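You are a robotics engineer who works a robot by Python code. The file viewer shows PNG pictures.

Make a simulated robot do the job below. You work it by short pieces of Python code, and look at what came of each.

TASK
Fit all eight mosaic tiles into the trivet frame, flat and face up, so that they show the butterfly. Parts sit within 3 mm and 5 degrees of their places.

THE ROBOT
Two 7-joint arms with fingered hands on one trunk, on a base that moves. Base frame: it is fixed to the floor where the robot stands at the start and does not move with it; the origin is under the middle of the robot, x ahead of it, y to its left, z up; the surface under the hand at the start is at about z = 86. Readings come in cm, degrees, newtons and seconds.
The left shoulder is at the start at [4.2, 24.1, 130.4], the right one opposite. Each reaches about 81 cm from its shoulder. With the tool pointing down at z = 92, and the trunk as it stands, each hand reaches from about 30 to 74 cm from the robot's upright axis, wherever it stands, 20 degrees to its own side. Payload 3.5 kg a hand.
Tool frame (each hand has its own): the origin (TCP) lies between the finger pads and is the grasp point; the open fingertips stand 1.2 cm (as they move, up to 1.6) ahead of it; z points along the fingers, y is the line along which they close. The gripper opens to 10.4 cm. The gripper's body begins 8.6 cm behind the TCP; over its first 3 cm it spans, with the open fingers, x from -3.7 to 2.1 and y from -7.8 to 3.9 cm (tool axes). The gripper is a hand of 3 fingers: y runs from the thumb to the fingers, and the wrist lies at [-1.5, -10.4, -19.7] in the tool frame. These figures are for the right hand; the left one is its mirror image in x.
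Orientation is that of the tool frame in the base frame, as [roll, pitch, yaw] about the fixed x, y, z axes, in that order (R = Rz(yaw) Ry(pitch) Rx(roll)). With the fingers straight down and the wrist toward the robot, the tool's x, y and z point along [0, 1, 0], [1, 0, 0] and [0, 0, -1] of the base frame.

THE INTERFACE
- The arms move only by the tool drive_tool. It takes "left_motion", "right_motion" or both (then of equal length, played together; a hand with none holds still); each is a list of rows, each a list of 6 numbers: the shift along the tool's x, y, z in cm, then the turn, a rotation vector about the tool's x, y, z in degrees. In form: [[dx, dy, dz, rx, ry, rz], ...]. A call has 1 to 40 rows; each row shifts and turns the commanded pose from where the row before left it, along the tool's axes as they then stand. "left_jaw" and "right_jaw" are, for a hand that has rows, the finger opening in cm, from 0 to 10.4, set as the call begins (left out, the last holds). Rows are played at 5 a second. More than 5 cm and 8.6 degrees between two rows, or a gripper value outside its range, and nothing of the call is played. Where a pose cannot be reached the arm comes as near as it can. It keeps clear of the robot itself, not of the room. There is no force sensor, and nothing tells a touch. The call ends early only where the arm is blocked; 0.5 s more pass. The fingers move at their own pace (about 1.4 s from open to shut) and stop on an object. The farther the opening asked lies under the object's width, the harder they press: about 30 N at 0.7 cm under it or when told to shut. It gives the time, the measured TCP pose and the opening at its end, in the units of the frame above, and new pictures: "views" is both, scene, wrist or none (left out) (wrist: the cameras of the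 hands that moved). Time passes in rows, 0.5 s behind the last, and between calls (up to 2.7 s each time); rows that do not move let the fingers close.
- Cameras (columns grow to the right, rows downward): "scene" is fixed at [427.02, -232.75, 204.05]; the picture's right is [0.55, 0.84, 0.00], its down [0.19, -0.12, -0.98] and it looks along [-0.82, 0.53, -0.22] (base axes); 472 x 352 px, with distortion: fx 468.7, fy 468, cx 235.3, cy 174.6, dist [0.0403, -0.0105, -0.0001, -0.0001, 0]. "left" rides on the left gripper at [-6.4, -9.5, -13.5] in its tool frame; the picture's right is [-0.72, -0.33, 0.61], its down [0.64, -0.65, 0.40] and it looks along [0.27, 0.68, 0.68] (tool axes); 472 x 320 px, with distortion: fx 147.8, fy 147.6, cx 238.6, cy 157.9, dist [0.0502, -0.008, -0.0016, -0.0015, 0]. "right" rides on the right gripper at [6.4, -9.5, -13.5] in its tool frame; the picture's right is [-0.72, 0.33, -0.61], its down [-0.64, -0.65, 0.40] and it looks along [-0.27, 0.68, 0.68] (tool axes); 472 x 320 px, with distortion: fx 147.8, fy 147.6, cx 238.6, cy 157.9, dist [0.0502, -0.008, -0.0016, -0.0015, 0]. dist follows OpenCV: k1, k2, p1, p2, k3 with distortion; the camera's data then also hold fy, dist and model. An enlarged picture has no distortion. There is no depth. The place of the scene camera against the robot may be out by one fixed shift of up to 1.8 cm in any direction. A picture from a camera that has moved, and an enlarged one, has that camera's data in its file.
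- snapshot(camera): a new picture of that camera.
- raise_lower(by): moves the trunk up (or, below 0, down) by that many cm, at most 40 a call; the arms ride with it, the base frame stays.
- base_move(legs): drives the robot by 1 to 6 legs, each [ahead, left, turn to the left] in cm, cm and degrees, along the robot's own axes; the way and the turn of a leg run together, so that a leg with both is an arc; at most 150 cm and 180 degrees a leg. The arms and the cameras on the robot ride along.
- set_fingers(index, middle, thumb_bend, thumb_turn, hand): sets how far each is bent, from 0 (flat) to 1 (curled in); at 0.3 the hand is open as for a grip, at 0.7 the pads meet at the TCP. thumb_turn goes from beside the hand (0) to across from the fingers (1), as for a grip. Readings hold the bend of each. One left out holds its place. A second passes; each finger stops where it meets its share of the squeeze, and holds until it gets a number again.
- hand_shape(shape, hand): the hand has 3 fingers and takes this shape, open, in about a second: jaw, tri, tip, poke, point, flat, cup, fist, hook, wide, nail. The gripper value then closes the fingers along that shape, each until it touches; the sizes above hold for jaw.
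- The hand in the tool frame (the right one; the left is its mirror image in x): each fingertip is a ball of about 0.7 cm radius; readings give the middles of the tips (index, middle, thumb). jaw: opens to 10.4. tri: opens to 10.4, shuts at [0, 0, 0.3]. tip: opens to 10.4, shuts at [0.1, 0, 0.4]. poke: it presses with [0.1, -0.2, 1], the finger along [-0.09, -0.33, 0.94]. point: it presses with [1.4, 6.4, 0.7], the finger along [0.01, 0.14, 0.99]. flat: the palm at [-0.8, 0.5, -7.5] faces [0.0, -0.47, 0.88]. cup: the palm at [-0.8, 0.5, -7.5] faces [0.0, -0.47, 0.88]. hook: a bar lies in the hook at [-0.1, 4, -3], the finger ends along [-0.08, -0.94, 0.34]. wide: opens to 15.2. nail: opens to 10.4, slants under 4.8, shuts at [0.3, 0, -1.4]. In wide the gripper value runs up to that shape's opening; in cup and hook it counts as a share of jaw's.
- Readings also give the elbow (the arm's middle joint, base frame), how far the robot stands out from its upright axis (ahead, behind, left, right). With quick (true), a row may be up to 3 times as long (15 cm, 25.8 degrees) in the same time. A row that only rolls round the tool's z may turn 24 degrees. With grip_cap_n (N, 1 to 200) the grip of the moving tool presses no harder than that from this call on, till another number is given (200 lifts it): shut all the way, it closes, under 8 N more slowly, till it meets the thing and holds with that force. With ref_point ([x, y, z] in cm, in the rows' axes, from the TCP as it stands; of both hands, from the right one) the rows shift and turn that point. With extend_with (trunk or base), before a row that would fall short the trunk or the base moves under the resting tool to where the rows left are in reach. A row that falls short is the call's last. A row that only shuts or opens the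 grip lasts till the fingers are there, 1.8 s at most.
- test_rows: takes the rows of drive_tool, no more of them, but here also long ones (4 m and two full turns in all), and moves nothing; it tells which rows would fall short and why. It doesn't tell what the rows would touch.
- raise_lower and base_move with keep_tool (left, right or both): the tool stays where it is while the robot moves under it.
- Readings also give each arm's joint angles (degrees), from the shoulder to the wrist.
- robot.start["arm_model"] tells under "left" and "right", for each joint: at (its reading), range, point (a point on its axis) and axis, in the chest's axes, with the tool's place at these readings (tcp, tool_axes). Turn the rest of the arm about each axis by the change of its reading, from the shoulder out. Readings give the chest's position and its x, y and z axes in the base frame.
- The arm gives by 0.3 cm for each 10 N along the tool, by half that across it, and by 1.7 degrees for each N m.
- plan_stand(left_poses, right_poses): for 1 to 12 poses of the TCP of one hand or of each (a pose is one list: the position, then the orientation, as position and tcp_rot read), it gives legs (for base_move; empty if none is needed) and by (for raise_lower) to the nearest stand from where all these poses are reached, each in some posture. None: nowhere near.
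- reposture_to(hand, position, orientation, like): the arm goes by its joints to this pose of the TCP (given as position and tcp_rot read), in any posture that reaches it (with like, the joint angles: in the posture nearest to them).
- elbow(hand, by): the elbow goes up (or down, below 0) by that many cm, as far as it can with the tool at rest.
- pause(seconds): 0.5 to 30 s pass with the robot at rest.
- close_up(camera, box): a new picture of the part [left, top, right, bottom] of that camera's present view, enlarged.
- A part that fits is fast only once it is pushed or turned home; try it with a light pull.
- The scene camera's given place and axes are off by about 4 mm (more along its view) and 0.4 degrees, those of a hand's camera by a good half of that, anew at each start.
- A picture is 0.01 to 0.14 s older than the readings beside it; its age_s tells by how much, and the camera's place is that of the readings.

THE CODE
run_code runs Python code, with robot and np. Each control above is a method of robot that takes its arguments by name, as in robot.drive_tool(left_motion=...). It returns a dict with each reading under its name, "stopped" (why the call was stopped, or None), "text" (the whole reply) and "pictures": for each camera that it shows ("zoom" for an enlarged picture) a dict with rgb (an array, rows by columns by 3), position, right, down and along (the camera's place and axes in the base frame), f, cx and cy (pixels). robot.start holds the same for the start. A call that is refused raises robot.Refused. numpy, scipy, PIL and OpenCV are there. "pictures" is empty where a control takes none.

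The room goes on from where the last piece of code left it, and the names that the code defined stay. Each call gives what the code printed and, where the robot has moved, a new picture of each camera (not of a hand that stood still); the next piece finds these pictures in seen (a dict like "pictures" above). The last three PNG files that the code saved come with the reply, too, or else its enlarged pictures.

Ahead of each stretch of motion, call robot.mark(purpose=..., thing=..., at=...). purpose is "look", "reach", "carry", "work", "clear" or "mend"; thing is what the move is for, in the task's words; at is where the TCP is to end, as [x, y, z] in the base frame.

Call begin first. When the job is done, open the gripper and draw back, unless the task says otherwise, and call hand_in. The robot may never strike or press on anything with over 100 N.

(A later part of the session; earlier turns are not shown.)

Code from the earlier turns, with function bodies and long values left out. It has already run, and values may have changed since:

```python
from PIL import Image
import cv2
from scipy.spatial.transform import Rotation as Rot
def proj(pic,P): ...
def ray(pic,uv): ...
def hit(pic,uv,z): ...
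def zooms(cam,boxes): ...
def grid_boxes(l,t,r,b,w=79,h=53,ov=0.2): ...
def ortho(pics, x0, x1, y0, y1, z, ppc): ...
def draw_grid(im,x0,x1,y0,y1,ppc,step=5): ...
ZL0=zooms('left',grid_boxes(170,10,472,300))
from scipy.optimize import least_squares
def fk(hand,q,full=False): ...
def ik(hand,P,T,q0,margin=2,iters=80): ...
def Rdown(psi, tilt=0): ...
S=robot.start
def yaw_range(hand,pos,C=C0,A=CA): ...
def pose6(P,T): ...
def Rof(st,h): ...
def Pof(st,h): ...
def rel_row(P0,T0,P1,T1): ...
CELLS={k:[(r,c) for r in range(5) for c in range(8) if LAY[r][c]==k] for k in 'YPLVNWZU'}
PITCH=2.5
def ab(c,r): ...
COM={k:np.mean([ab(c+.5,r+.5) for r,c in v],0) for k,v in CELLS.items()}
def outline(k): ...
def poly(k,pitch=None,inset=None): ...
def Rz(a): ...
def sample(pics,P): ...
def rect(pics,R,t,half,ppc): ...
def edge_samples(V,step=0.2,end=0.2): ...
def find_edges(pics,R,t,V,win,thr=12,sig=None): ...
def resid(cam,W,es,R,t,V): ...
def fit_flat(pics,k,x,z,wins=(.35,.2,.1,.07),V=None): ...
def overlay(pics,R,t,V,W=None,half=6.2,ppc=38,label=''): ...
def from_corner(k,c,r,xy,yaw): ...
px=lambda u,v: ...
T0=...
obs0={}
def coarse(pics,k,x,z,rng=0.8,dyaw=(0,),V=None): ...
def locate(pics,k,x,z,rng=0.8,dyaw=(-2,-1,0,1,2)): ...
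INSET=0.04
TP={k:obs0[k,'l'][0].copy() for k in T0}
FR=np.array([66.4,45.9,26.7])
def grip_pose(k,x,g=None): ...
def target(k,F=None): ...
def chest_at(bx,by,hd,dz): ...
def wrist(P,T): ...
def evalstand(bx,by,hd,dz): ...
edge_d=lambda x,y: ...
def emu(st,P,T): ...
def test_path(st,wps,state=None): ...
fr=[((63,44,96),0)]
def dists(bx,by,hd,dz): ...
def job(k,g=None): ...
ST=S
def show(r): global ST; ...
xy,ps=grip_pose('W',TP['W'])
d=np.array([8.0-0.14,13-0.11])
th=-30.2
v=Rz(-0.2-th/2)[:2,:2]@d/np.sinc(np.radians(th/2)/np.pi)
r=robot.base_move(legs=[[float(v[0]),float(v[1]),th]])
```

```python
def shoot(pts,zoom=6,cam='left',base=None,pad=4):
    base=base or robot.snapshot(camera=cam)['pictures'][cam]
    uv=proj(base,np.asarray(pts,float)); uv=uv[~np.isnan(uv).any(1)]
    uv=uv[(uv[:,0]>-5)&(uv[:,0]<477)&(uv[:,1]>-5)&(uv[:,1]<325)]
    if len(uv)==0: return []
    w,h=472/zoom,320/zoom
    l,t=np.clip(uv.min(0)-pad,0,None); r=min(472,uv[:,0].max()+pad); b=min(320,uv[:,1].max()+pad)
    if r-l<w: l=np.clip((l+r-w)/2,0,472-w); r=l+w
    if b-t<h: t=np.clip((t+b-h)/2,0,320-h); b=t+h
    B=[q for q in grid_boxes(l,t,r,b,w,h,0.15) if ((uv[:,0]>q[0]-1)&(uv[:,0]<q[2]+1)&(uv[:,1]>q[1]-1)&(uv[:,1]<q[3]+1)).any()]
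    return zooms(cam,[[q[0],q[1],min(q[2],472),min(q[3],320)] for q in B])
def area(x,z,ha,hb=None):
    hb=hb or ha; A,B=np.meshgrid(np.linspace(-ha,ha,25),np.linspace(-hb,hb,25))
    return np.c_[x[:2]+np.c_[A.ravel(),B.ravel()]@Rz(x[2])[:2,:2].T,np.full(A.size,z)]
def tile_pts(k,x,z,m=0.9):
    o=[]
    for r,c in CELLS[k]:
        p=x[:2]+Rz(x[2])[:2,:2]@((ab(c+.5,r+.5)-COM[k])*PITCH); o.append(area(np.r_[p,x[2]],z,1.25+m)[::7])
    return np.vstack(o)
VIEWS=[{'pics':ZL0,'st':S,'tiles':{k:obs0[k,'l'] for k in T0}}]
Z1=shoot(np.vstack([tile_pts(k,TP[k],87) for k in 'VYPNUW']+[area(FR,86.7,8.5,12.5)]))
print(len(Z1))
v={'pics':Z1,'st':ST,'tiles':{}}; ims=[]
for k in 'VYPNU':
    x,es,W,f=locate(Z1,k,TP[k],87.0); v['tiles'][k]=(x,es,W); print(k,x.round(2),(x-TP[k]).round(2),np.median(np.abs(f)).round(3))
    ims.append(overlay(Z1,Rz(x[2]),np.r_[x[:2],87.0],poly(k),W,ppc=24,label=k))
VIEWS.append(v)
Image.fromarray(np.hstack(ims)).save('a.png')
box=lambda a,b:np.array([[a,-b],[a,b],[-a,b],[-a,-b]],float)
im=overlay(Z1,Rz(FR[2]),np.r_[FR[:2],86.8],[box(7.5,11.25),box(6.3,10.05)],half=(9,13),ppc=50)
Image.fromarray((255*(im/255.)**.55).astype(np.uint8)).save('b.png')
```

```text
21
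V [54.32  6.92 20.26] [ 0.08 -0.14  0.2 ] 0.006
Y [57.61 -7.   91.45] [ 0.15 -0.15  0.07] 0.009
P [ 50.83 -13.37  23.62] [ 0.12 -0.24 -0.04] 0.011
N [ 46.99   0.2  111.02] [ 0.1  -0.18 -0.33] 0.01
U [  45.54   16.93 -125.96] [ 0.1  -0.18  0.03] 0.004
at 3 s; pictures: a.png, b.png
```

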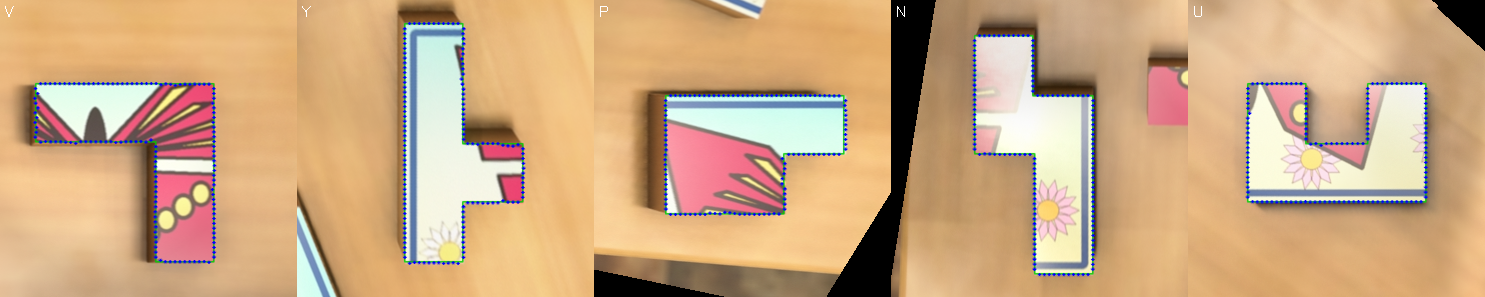

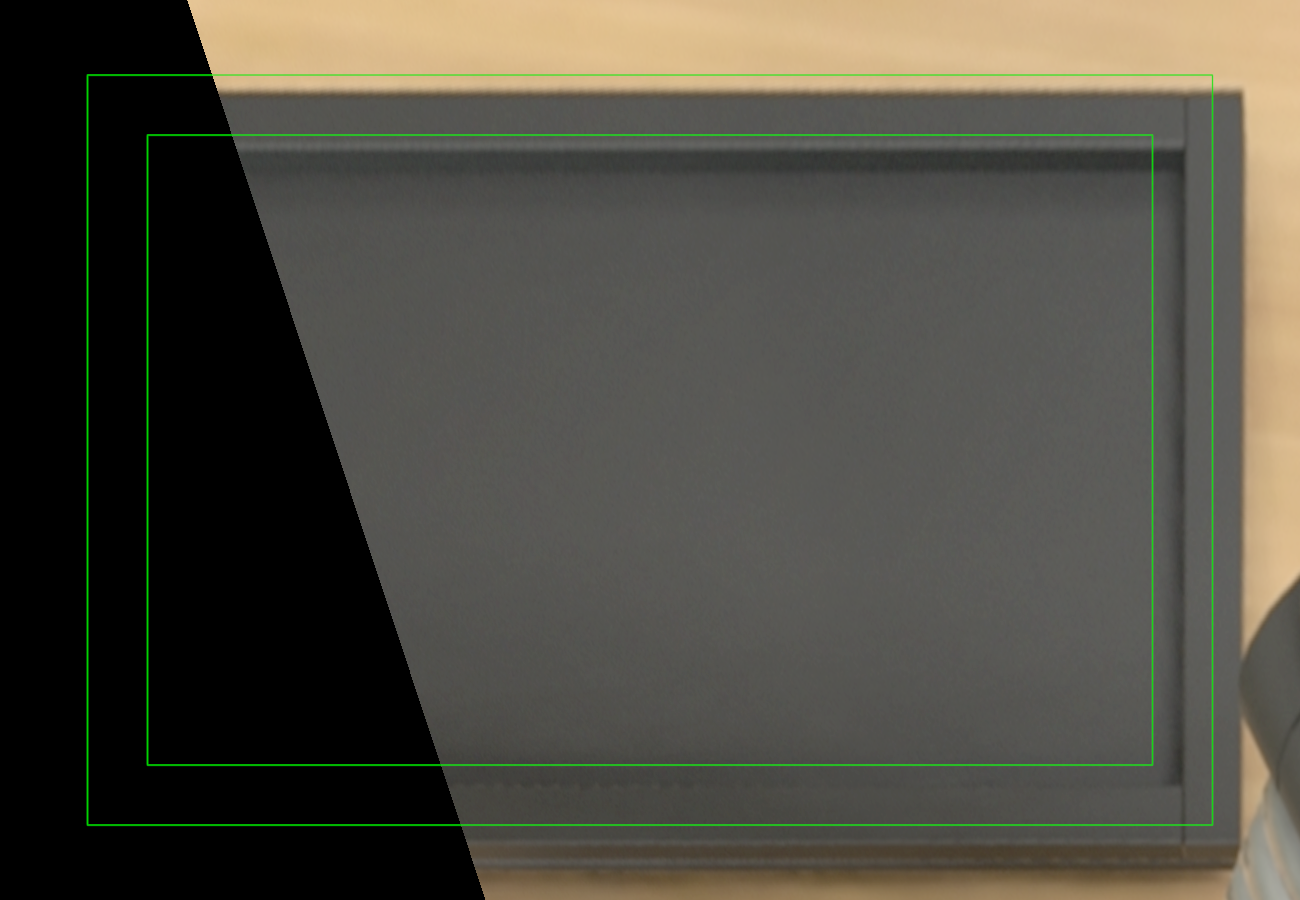

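```python
from scipy.interpolate import PchipInterpolator, CubicSpline
def psi_of(T): return np.degrees(np.arctan2(T[1,1],T[0,1]))
def path_rows(P0,T0_,wps,vmax=4.4,wmax=8.0,n=None,Tend=None):
    # wps: list of (xyz, heading); headings are taken as given (no wrapping)
    ps0=psi_of(T0_); 
    Q=np.array([np.r_[P0,ps0]]+[np.r_[p,a] for p,a in wps],float)
    d=np.diff(Q,axis=0); L=np.maximum(np.maximum(np.linalg.norm(d[:,:3],axis=1)/vmax,np.abs(d[:,3])/wmax),1e-3)
    u=np.r_[0,np.cumsum(L)]; f=PchipInterpolator(u,Q,axis=0)
    uu=np.linspace(0,u[-1],600); q=f(uu); dq=np.diff(q,axis=0)
    s=np.r_[0,np.cumsum(np.maximum(np.maximum(np.linalg.norm(dq[:,:3],axis=1)/vmax,np.abs(dq[:,3])/wmax),1e-9))]
    N=1
    while True:
        w=np.array([min(1,(i+1)/2.5,(N-i)/3.0) for i in range(N)])
        if w.sum()>=s[-1] and (n is None or N>=n): break
        N+=1
    ss=np.cumsum(w)/w.sum(); q=f(np.interp(ss*s[-1],s,uu))
    e0=Rot.from_matrix(Rdown(ps0).T@T0_).as_rotvec()
    e1=np.zeros(3) if Tend is None else Rot.from_matrix(Rdown(Q[-1,3]).T@Tend).as_rotvec()
    rows=[];P,T=P0,T0_
    for qi,a in zip(q,ss):
        T1=Rdown(qi[3])@Rot.from_rotvec(e0*(1-a)+e1*a).as_matrix(); rows.append(rel_row(P,T,qi[:3],T1)); P,T=qi[:3],T1
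    return rows
def go(wps,jaw=None,cap=None,right=None,test=True,**kw):
    rows=path_rows(Pof(ST,'left'),Rof(ST,'left'),[(np.array(p,float),a) for p,a in wps],**kw)
    a={'left_motion':rows}
    if right is not None: a['right_motion']=path_rows(Pof(ST,'right'),Rof(ST,'right'),right,n=len(rows))
    if test:
        t=robot.test_rows(**a)['text']
        if 'every row is in reach' not in t: print('NOT MOVED',t); return None
    if jaw is not None: a['left_jaw']=float(jaw)
    if cap is not None: a['grip_cap_n']=cap
    r=robot.drive_tool(**a); print(len(rows),'rows',end=' '); show(r); return r
xy,ps=grip_pose('W',TP['W'])
r=go([((55,22,101),-22),((51,30,95),25),(np.r_[xy,91.5],ps)],jaw=6.6,right=[(np.array([29.,-34,113]),-30.3)])
print(r['right_position'],r['right_elbow'])
```

```text
18 rows t 7.3 stopped None | L [40.37, 31.42, 91.34] [-180.0, 0.0, 164.3] w 6.8 tips [[-0.61, 4.0, 0.39], [1.12, 4.0, 0.37], [0.05, -4.06, 0.27]] 
  q [-24.5, 1.8, -6.9, 130.7, -39.3, -113.8, 98.7] elbow [13.9, 38.45, 107.19] base [7.94, 13.2, -30.4]
[29.15, -33.93, 113.03] [-3.8, -33.12, 117.58]
at 7 s; pictures: scene, right, left
```

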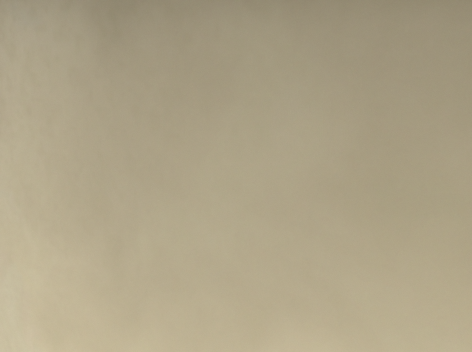

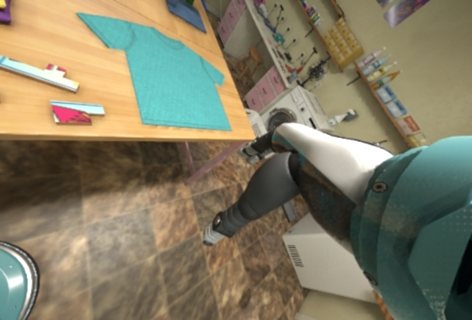

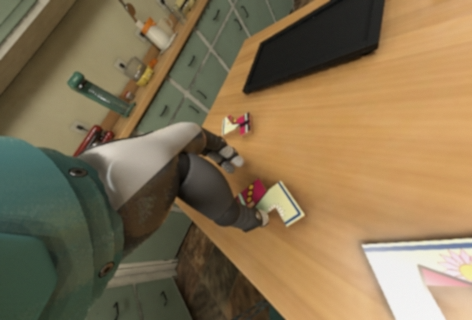

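```python
Z2=shoot(np.vstack([tile_pts(k,TP[k],87) for k in 'WUZ']+[area(FR,86.7,8.5,12.5),area(TP['Z'],87,6)]))
print(len(Z2))
v={'pics':Z2,'st':ST,'tiles':{}}; ims=[]
for k in 'WUZ':
    x,es,W,f=locate(Z2,k,TP[k],87.0,**({'rng':2.5,'dyaw':range(-12,13,2)} if k=='Z' else {})); v['tiles'][k]=(x,es,W); print(k,x.round(2),(x-TP[k]).round(2),np.median(np.abs(f)).round(3))
    ims.append(overlay(Z2,Rz(x[2]),np.r_[x[:2],87.0],poly(k),W,ppc=40,label=k))
VIEWS.append(v)
Image.fromarray(np.hstack(ims)).save('a.png')
im=overlay(Z2,Rz(FR[2]),np.r_[FR[:2],86.8],[box(7.5,11.25),box(6.3,10.05)],half=(10,14),ppc=50)
Image.fromarray((255*(im/255.)**.55).astype(np.uint8)).save('b.png')
z=zooms('left',[[190,135,320,235]])[0]; Image.fromarray(z['rgb']).resize((944,640)).save('c.png')
```

```text
21
W [ 40.17  30.94 164.68] [-0.35  0.41  0.35] 0.005
U [  45.21   17.59 -126.13] [-0.22  0.48 -0.14] 0.002
Z [ 47.18  46.88 -39.67] [-2.32  0.88 -0.67] 0.012
at 7 s; pictures: a.png, b.png, c.png
```

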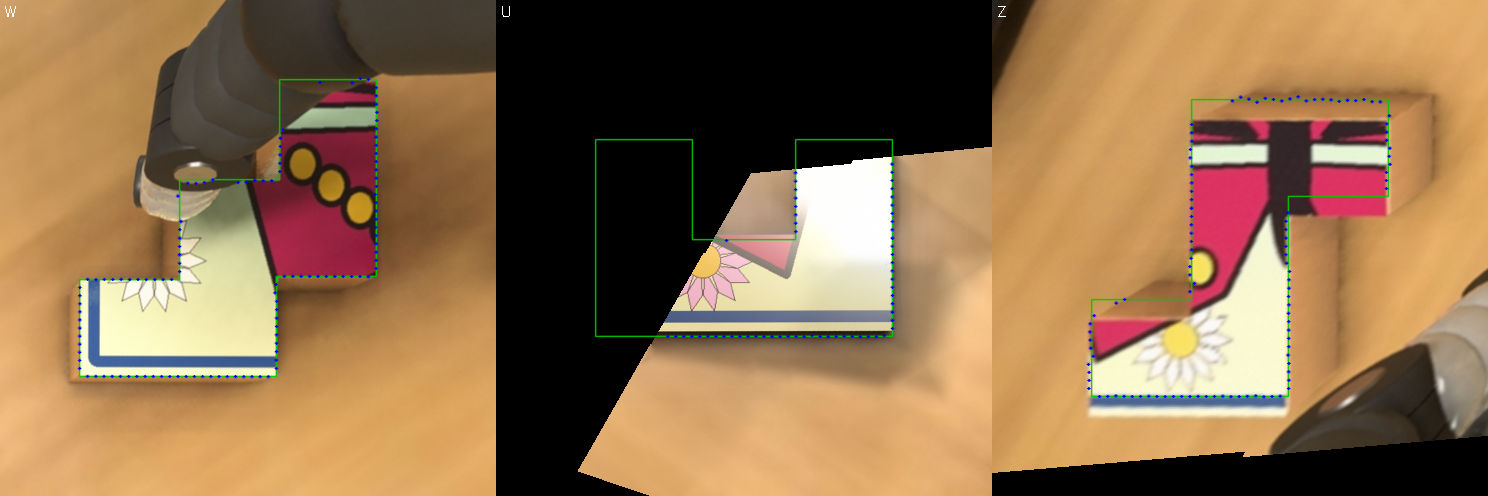

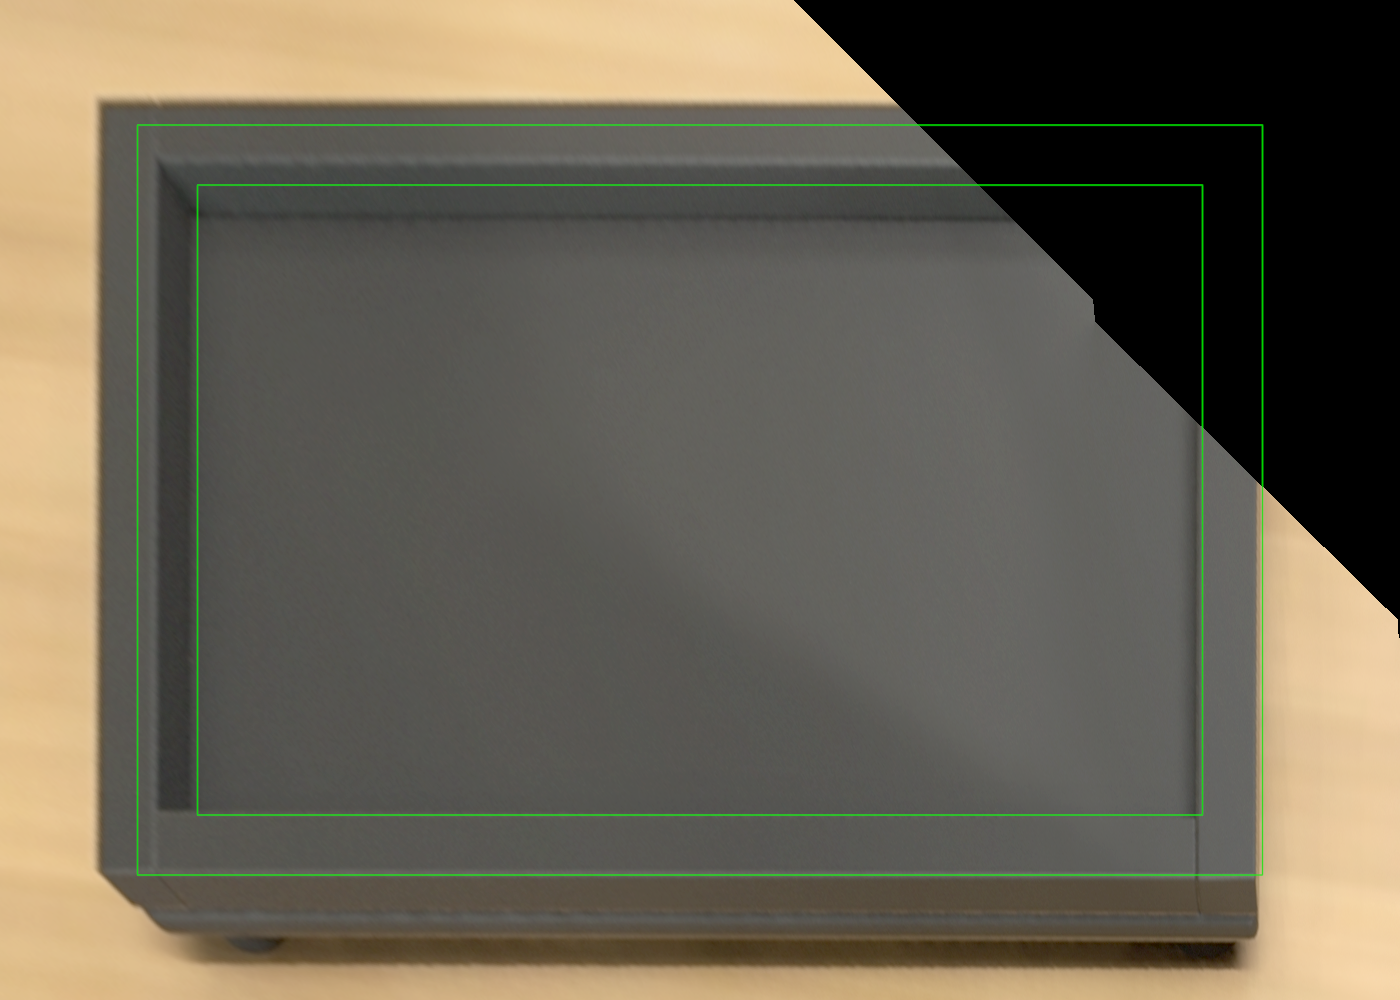

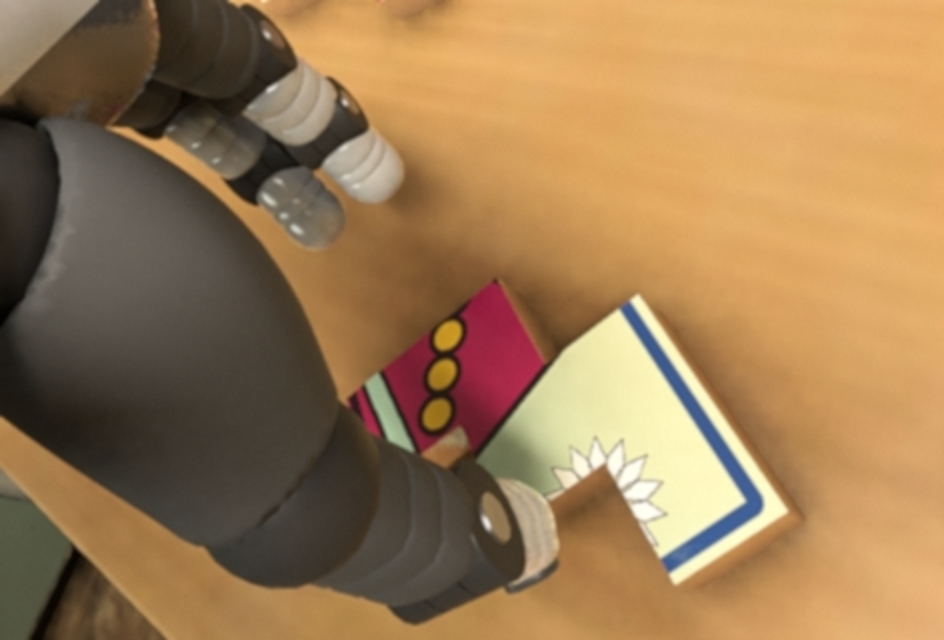

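```python
def camRC(p): return np.stack([p['right'],p['down'],p['along']],1), np.array(p['position'],float)
def orth(R):
    u,s,vt=np.linalg.svd(R); return u@vt
def rays_of(pics,W):
    R,C=camRC(pics[0]); D=(W-C)@np.linalg.inv(R).T; return D/np.linalg.norm(D,axis=1)[:,None]
def corr_cam(pic,c,e=None):
    R,C=camRC(pic); R=orth(R)
    R2=R@Rot.from_rotvec(c[:3],degrees=True).as_matrix(); C2=C+R@c[3:6]
    if e is not None: R2=Rot.from_rotvec(e[:3],degrees=True).as_matrix()@R2; C2=C2+e[3:6]
    return R2,C2
def with_cam(pics,R,C): return [dict(p,position=C,right=R[:,0],down=R[:,1],along=R[:,2]) for p in pics]
# redo Z and U with a proper start
x=VIEWS[2]['tiles']['Z'][0].copy(); x[:2]+=Rz(x[2])[:2,:2]@[-.5,0]
x,es,W,f=locate(Z2,'Z',x,87.0,rng=.2); VIEWS[2]['tiles']['Z']=(x,es,W); TP['Z']=x.copy(); print('Z',x,np.median(np.abs(f)))
x=VIEWS[2]['tiles']['U'][0].copy(); x[:2]+=Rz(x[2])[:2,:2]@[.13,0]
x,es,W,f=fit_flat(Z2,'U',x,87.0,wins=(.05,.04)); VIEWS[2]['tiles']['U']=(x,es,W)
OBS=[]
for i,v in enumerate(VIEWS):
    for k,(x,es,W) in v['tiles'].items(): OBS.append((i,k,es,rays_of(v['pics'],W)))
CC=np.zeros(6); ZT=87.0
def bundle(OBS,fix_pitch=True,sp=0.03,sr=0.05):
    ks=sorted({o[1] for o in OBS}); nv=len(VIEWS)
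    def un(p): return p[:6],p[6],p[7],p[8],p[9:9+6*nv].reshape(nv,6),dict(zip(ks,p[9+6*nv:].reshape(-1,3)))
    def f(p):
        c,z,pitch,ins,E,X=un(p); cams=[corr_cam(v['pics'][0],c,E[i]) for i,v in enumerate(VIEWS)]; out=[]
        for i,k,es,D in OBS:
            R,C=cams[i]; x=X[k]; r=resid(C,C+D@R.T,es,Rz(x[2]),np.r_[x[:2],z],poly(k,pitch,ins))/0.012
            out.append(np.sign(r)*np.sqrt(np.log1p(r*r))*0.5)
        out+=[c[:3]/0.25,c[3:]/0.25,(E[:,:3]/sr).ravel(),(E[:,3:]/sp).ravel(),[(pitch-2.5)/(1e-4 if fix_pitch else .1)]]
        return np.concatenate(out)
    p0=np.r_[CC,ZT,2.5,INSET,np.zeros(6*nv),np.concatenate([TP[k] for k in ks])]
    def f2(p):
        c,z,pitch,ins,E,X=un(p); r=f(p); n=sum(len(o[2]) for o in OBS); r[:n]=np.sign(r[:n])*np.expm1((r[:n]*2)**2)**.5*.05; return r
    p0=least_squares(f2,p0,loss='soft_l1',max_nfev=15).x
    r=least_squares(f,p0,max_nfev=40); cov=np.linalg.pinv(r.jac.T@r.jac)
    return un(r.x),np.sqrt(np.diag(cov))[:9],r.cost
for fp in (False,True):
    (c,z,pitch,ins,E,X),sd,cost=bundle(OBS,fp)
    print('cam',c.round(3),'z',round(z,3),'pitch',round(pitch,4),'inset',round(ins,4),'cost',round(cost,1));print(' sd',sd.round(3));print(E.round(3))
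print({k:v.round(2) for k,v in X.items()})
```

```text
Z [ 46.78958821  47.20529172 -39.61759487] 0.017319025570011304
cam [-0.444 -0.08  -0.208  0.139  0.134 -0.213] z 86.911 pitch 2.4991 inset 0.0324 cost 163.1
 sd [0.089 0.072 0.096 0.156 0.105 0.172 0.256 0.004 0.001]
[[-0.063 -0.009  0.04   0.005  0.022  0.025]
 [ 0.057  0.054 -0.01  -0.01  -0.013 -0.025]
 [ 0.067  0.026 -0.012  0.005 -0.009  0.   ]]
cam [-0.442 -0.08  -0.21   0.14   0.135 -0.214] z 86.902 pitch 2.5 inset 0.0325 cost 163.1
 sd [0.088 0.072 0.095 0.155 0.105 0.171 0.252 0.    0.001]
[[-0.063 -0.008  0.04   0.003  0.022  0.026]
 [ 0.056  0.051 -0.01  -0.008 -0.013 -0.023]
 [ 0.065  0.025 -0.012  0.005 -0.009 -0.003]]
{'L': array([ 76.7 ,  29.73, -65.57]), 'N': array([ 46.7 ,   0.43, 111.51]), 'P': array([ 50.63, -13.08,  24.1 ]), 'U': array([  45.11,   17.16, -125.53]), 'V': array([53.97,  7.23, 20.7 ]), 'W': array([ 40.05,  30.62, 164.95]), 'Y': array([57.35, -6.65, 91.85]), 'Z': array([ 46.55,  46.95, -39.51])}
at 7 s; pictures: none, as the robot has not moved
```

```python
CC=c.copy(); ZT=z; INSET=ins
for k in X: TP[k]=X[k].copy()
def cal(pics,c=None): return with_cam(pics,*corr_cam(pics[0],CC if c is None else c))
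def sphere_outline(pic,Pc,r):
    d=Pc-pic['position']; L=np.linalg.norm(d); d=d/L; a=np.cross(d,[0,0,1.]);a/=np.linalg.norm(a);b=np.cross(d,a)
    t=np.linspace(0,2*np.pi,60); return proj(pic,Pc-d*r*r/L+r*np.sqrt(1-r*r/L/L)*(np.cos(t)[:,None]*a+np.sin(t)[:,None]*b))
def virt(pics,Pc,half=1.6,n=400):
    # view of a point from the camera, upright in the tool's z
    C=pics[0]['position']; d=Pc-C; d/=np.linalg.norm(d); b=np.cross([0,0,1.],d); b/=np.linalg.norm(b); a=np.cross(d,b)
    return rect(pics,np.stack([a,b,-d],1),Pc,half,n/2/half)
tips=lambda st:Pof(st,'left')+np.array(st['left_fingertips'])@Rof(st,'left').T
Zt=shoot(np.vstack([t+np.random.uniform(-1.3,1.3,(200,3)) for t in tips(ST)]))
ims=[]
for pics,st in ((Zt,ST),(ZL0,S)):
    row=[]
    for t in tips(st):
        im=virt(cal(pics),t).copy(); im=(255*(im/255.)**.7).astype(np.uint8)
        cv2.circle(im,(200,200),int(.7*125),(0,255,0),1,cv2.LINE_AA); cv2.drawMarker(im,(200,200),(0,255,0)); row.append(im)
    ims.append(np.hstack(row))
Image.fromarray(np.vstack(ims)).save('a.png')
```

```text
at 7 s; pictures: a.png
```

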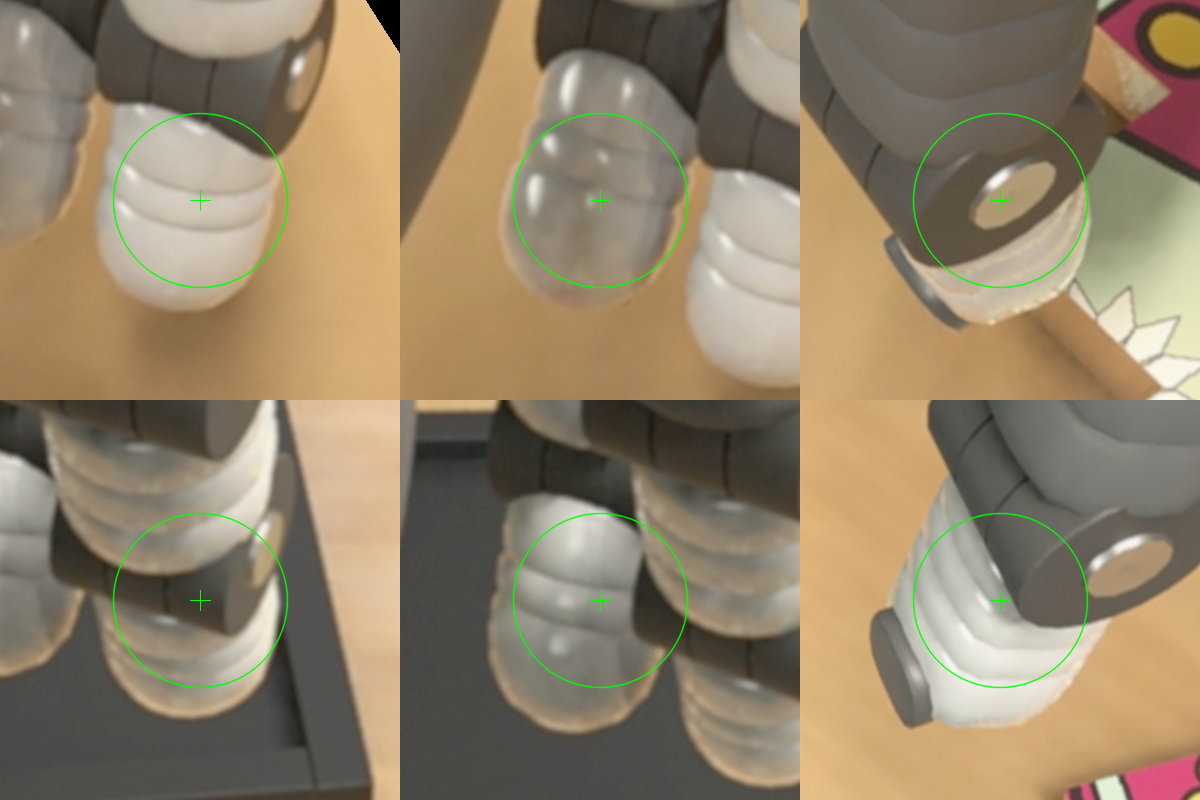

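```python
TIPOBS=[]
for pics,st,cs in ((Zt,ST,[(182,225),(187,221),None]),(ZL0,S,[(191,232),(177,245),(185,225)])):
    pc=cal(pics); R,C=camRC(pc[0]); Rn,Cn=camRC(pics[0])
    for t,cc_ in zip(tips(st),cs):
        if cc_ is None: continue
        d=t-C; d/=np.linalg.norm(d); b=np.cross([0,0,1.],d); b/=np.linalg.norm(b); a=np.cross(d,b)
        Pm=t+a*(200-cc_[1])/125+b*(200-cc_[0])/125
        D=R.T@(Pm-C); TIPOBS.append((orth(Rn).T@(t-Cn),D/np.linalg.norm(D)))
def bundle(OBS,sp=0.03,sr=0.05,stip=0.07):
    ks=sorted({o[1] for o in OBS}); nv=len(VIEWS)
    def un(p): return p[:6],p[6],p[7],p[8:8+6*nv].reshape(nv,6),dict(zip(ks,p[8+6*nv:].reshape(-1,3)))
    n=sum(len(o[2]) for o in OBS)
    def f(p,rob=True):
        c,z,ins,E,X=un(p); cams=[corr_cam(v['pics'][0],c,E[i]) for i,v in enumerate(VIEWS)]; out=[]
        for i,k,es,D in OBS:
            R,C=cams[i]; x=X[k]; r=resid(C,C+D@R.T,es,Rz(x[2]),np.r_[x[:2],z],poly(k,2.5,ins))/0.012
            out.append(np.sign(r)*np.sqrt(np.log1p(r*r))*0.5 if rob else r*.1)
        Rc=Rot.from_rotvec(c[:3],degrees=True).as_matrix()
        for t,D in TIPOBS: out.append(np.cross(Rc.T@(t-c[3:]),D)/stip)
        out+=[c[:3]/0.25,c[3:]/[.2,.2,.35],(E[:,:3]/sr).ravel(),(E[:,3:]/sp).ravel()]
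        return np.concatenate(out)
    p0=np.r_[CC,ZT,INSET,np.zeros(6*nv),np.concatenate([TP[k] for k in ks])]
    p0=least_squares(lambda p:f(p,False),p0,loss='soft_l1',max_nfev=15).x
    r=least_squares(f,p0,max_nfev=40); cov=np.linalg.pinv(r.jac.T@r.jac)
    return un(r.x),np.sqrt(np.diag(cov))[:8],r.cost
(c,z,ins,E,X),sd,cost=bundle(OBS)
print('cam',c.round(3),'z',round(z,3),'inset',round(ins,4),'cost',round(cost,1));print(' sd',sd.round(3));print(E.round(3));print({k:v.round(2) for k,v in X.items()})
CC=c.copy(); ZT=z; INSET=ins
for k in X: TP[k]=X[k].copy()
VC=[with_cam(v['pics'],*corr_cam(v['pics'][0],CC,E[i])) for i,v in enumerate(VIEWS)]
FR=np.array([65.8,45.5,27.0]); ZR=ZT+0.3
ims=[overlay(p,Rz(FR[2]),np.r_[FR[:2],ZR],[box(7.5,11.25),box(6.3,10.05)],half=(9,13),ppc=50) for p in VC[1:]]
for n,im in zip('ab',ims): Image.fromarray((255*(im/255.)**.55).astype(np.uint8)).save(n+'.png')
```

```text
cam [-0.334 -0.007 -0.087 -0.05  -0.025 -0.43 ] z 87.223 inset 0.0325 cost 169.5
 sd [0.076 0.066 0.082 0.034 0.033 0.049 0.059 0.001]
[[-0.046 -0.009  0.054  0.005  0.054  0.029]
 [ 0.063  0.045 -0.002 -0.003 -0.014 -0.027]
 [ 0.042  0.028 -0.009 -0.002 -0.04  -0.002]]
{'L': array([ 76.76,  29.61, -65.73]), 'N': array([ 46.66,   0.39, 111.34]), 'P': array([ 50.55, -13.12,  23.93]), 'U': array([  45.12,   17.13, -125.7 ]), 'V': array([53.95,  7.17, 20.52]), 'W': array([ 40.1 ,  30.6 , 164.78]), 'Y': array([57.29, -6.71, 91.67]), 'Z': array([ 46.64,  46.91, -39.67])}
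at 7 s; pictures: a.png, b.png
```

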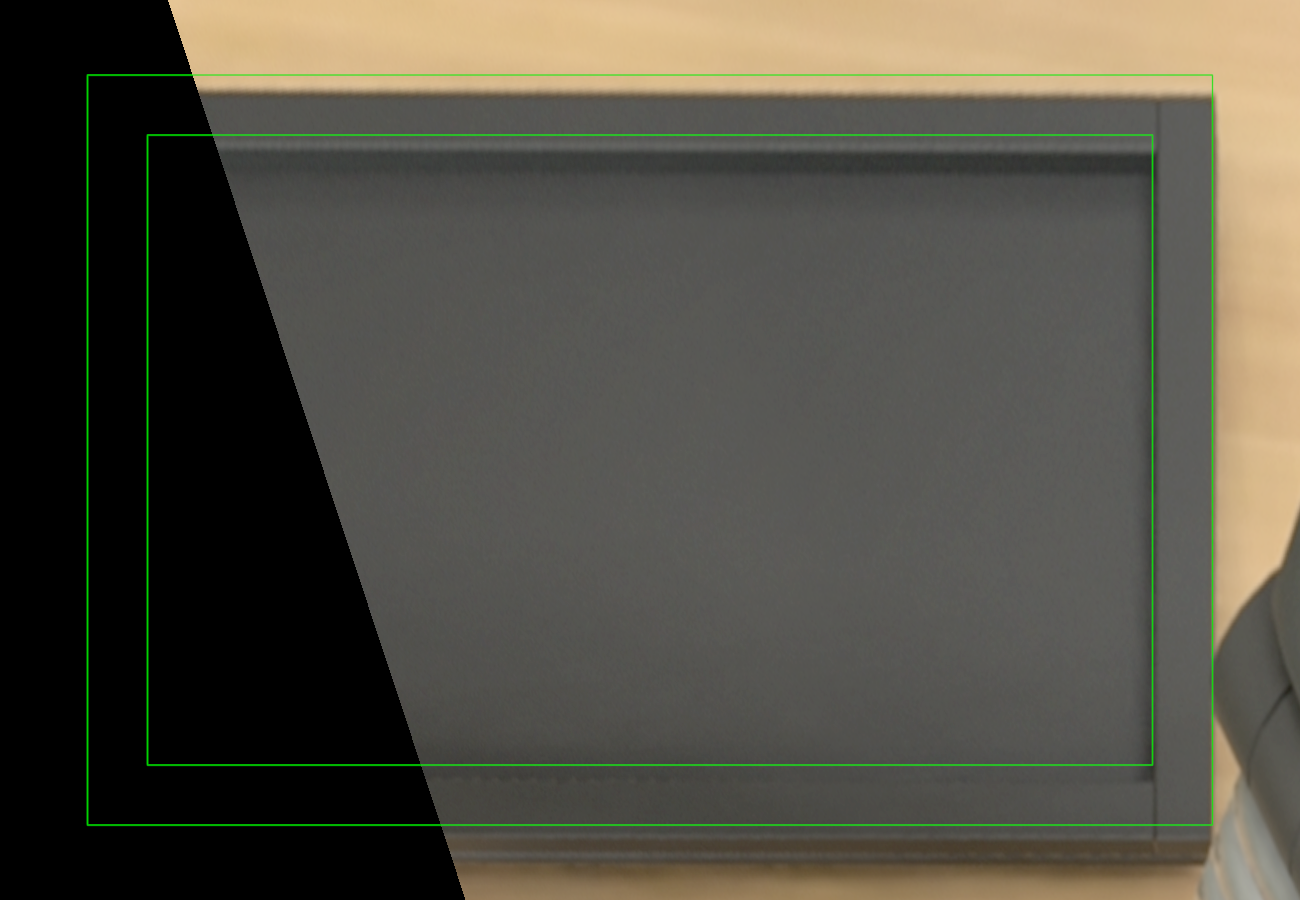

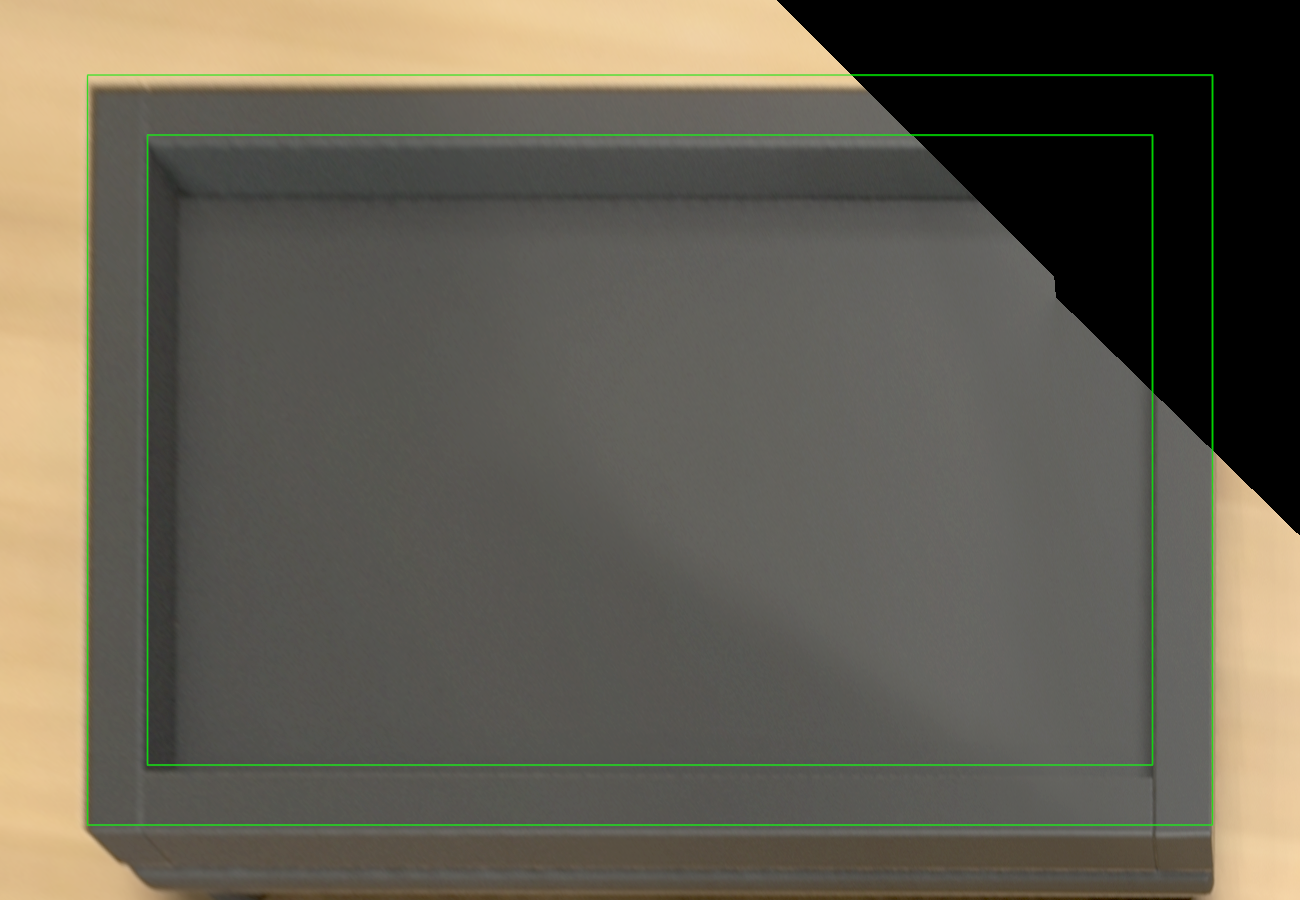

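```python
FR=np.r_[FR[:2]+Rz(FR[2])[:2,:2]@[-.32,-.04],26.8]; ZR=87.6
xy,ps=grip_pose('W',TP['W'])
r=go([(np.r_[xy,89.5],ps),(np.r_[xy,87.22],ps)],vmax=1.6)
def jaw(w,cap=None,n=1):
    a={'left_motion':[[0]*6]*n,'left_jaw':float(w)}
    if cap: a['grip_cap_n']=cap
    r=robot.drive_tool(**a); show(r); return r
print(xy,ps)
if np.linalg.norm(Pof(ST,'left')-np.r_[xy,87.22])<0.25: jaw(0,12)
def handview(name='c.png',box_=(180,125,320,230),g=.8):
    l,t,r_,b=box_; base=robot.snapshot(camera='left')['pictures']['left']
    Z=zooms('left',[[l,t,(l+r_)/2+4,(t+b)/2+3],[(l+r_)/2-4,t,r_,(t+b)/2+3],[l,(t+b)/2-3,(l+r_)/2+4,b],[(l+r_)/2-4,(t+b)/2-3,r_,b]])
    U,V=np.meshgrid(np.arange(l,r_,1/8),np.arange(t,b,1/8))
    P=base['position']+base['along']+((U-base['cx'])/base['f'])[...,None]*base['right']+((V-base['cy'])/base['f'])[...,None]*base['down']
    im=np.clip(sample(Z,P)[0],0,255); Image.fromarray((255*(im/255)**g).astype(np.uint8)).save(name)
handview()
```

```text
5 rows t 8.5 stopped None | L [39.81, 31.3, 87.3] [-179.9, 0.1, 165.0] w 6.8 tips [[-0.61, 4.0, 0.39], [1.12, 4.0, 0.37], [0.05, -4.06, 0.27]] 
  q [-25.9, 1.2, -6.8, 122.7, -37.8, -106.5, 104.8] elbow [13.15, 38.7, 107.8] base [7.94, 13.2, -30.4]
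[39.80968998 31.45749729] 74.78475645523426
t 9.8 stopped None | L [39.79, 31.32, 87.29] [-179.9, 0.1, 164.8] w 3.65 tips [[-0.55, 2.36, 0.39], [1.12, 2.28, 0.46], [0.05, -2.87, 0.3]] 
  q [-26.0, 1.2, -6.8, 122.8, -37.7, -106.4, 104.8] elbow [13.15, 38.7, 107.8] base [7.94, 13.2, -30.4]
at 10 s; pictures: scene, left, c.png
```

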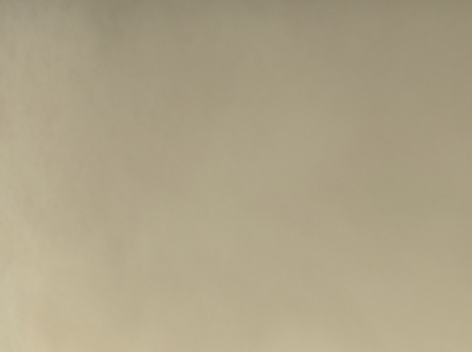

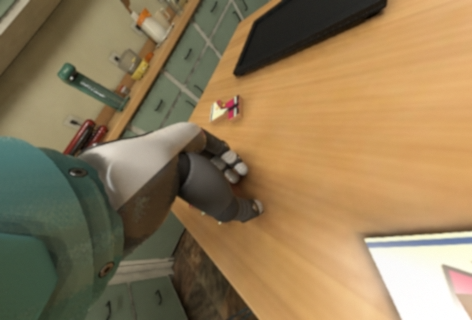

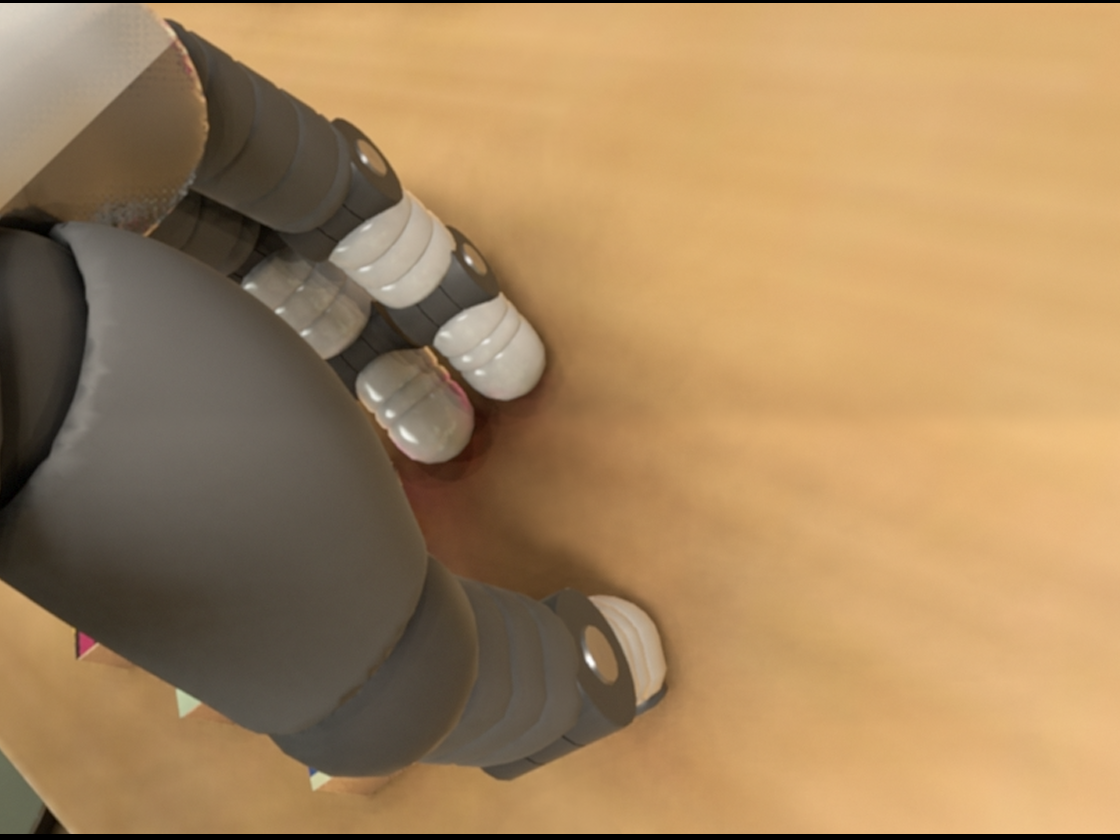

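```python
print(ST['text'])
Z3=zooms('left',[[183,196,243,236],[205,150,265,190],[190,135,250,175]])
Image.fromarray(np.hstack([z['rgb'] for z in Z3])).save('a.png')
Z3=shoot(area(np.r_[38,32,0],87,9))
pc=cal(Z3); ext=(28,48,22,42)
im=draw_grid(ortho(pc,*ext,ZT,45),*ext,45,2)
f=lambda Q:np.stack([(42-Q[:,1])*45,(48-Q[:,0])*45],1)
x=TP['W']; cv2.polylines(im,[f(x[:2]+poly('W')@Rz(x[2])[:2,:2].T).astype(np.int32)],True,(0,255,0),1)
for t in f(tips(ST)[:,:2]): cv2.circle(im,tuple(t.astype(int)),int(.7*45),(0,255,255),1)
Image.fromarray(im).save('b.png')
```

```text
clock: 9.8
left_position: [39.79, 31.32, 87.29]
left_tcp_rot: [-179.9, 0.1, 164.8]
left_width: 3.65
left_shape: jaw
left_bend: [0.57, 0.58, 0.55, 1.0]
left_fingertips: [[-0.55, 2.36, 0.39], [1.12, 2.28, 0.46], [0.05, -2.87, 0.3]]
left_joint angles: [-26.0, 1.2, -6.8, 122.8, -37.7, -106.4, 104.8]
left_elbow: [13.15, 38.7, 107.8]
right_position: [29.17, -33.92, 113.03]
right_tcp_rot: [-180.0, 0.0, 59.7]
right_width: 10.39
right_shape: jaw
right_bend: [0.3, 0.3, 0.3, 0.97]
right_fingertips: [[0.59, 5.74, 0.31], [-1.05, 5.92, 0.43], [0.04, -5.87, 0.21]]
right_joint angles: [23.3, 48.5, -10.0, 131.0, 41.8, -96.9, 35.6]
right_elbow: [-3.8, -33.12, 117.58]
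left joints allow a turn about the tool's z of: [150.0, -10.0]
trunk travel left (down, up): [-45.0, 30.4]
robot x, y, heading: [7.94, 13.2, -30.4]
stands out: [49.7, 24.0, 37.4, 54.0]
chest position: [9.39, 12.62, 135.5]
chest axes: [[0.8623, -0.505, -0.039], [0.5054, 0.8629, 0.0], [0.0337, -0.0197, 0.9992]]
at 10 s; pictures: a.png, b.png
```

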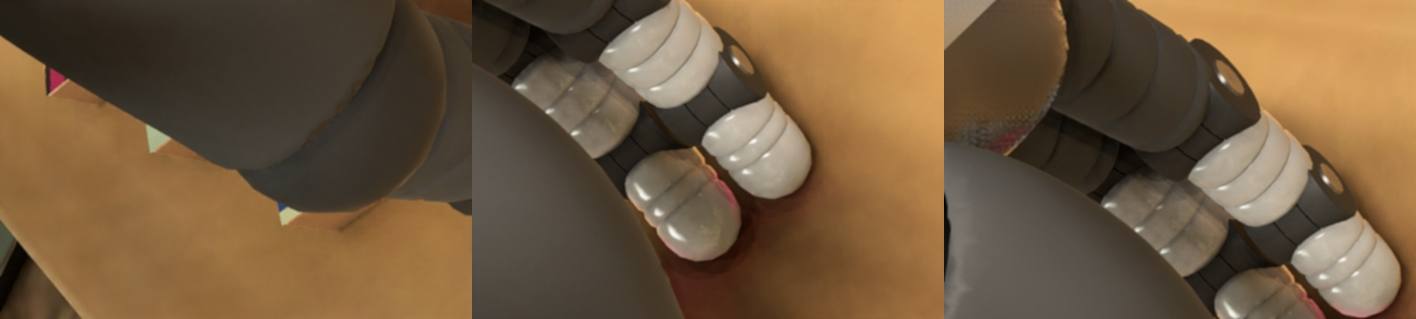

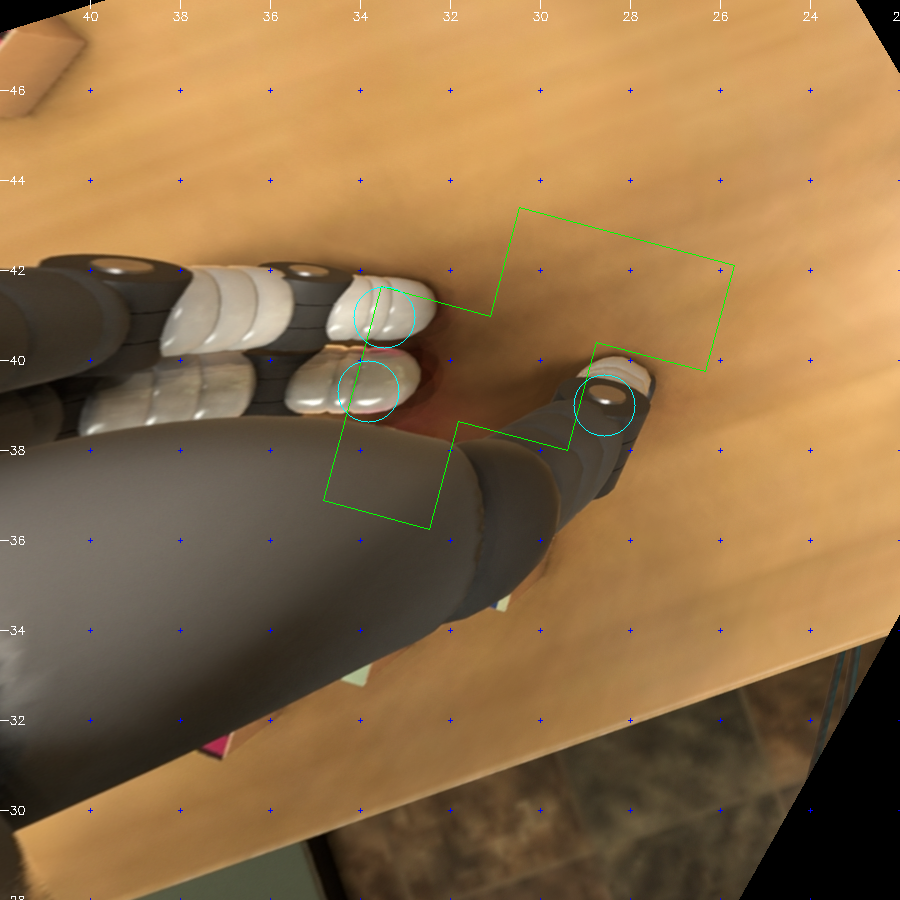

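```python
TP['W']=TP['W']+[-5.2,4.55,0.8]
xy,ps=grip_pose('W',TP['W']); P=Pof(ST,'left')
w=[(P+[0,0,2.2],ps),(np.r_[xy,91.0],ps)]
print(xy,ps,test_path(None,w+[(np.r_[xy,87.4],ps)]+job('W')[2:],ST))
robot.mark(purpose='mend',thing='mosaic tile (W-shaped), which is no longer where it lay',at=[float(xy[0]),float(xy[1]),87.4])
r=go(w,jaw=6.6,vmax=2.2)
```

```text
[34.59778109 36.00342581] 75.58475645523427 every row is in reach
7 rows t 11.6 stopped None | L [34.65, 36.05, 90.74] [-179.9, 0.1, 165.3] w 6.85 tips [[-0.62, 4.0, 0.56], [1.11, 3.92, 0.48], [-0.02, -4.05, 0.3]] 
  q [-40.8, 3.5, -5.2, 137.3, -36.5, -106.1, 105.3] elbow [8.0, 43.13, 111.41] base [7.94, 13.2, -30.4]
at 12 s; pictures: scene, left
```

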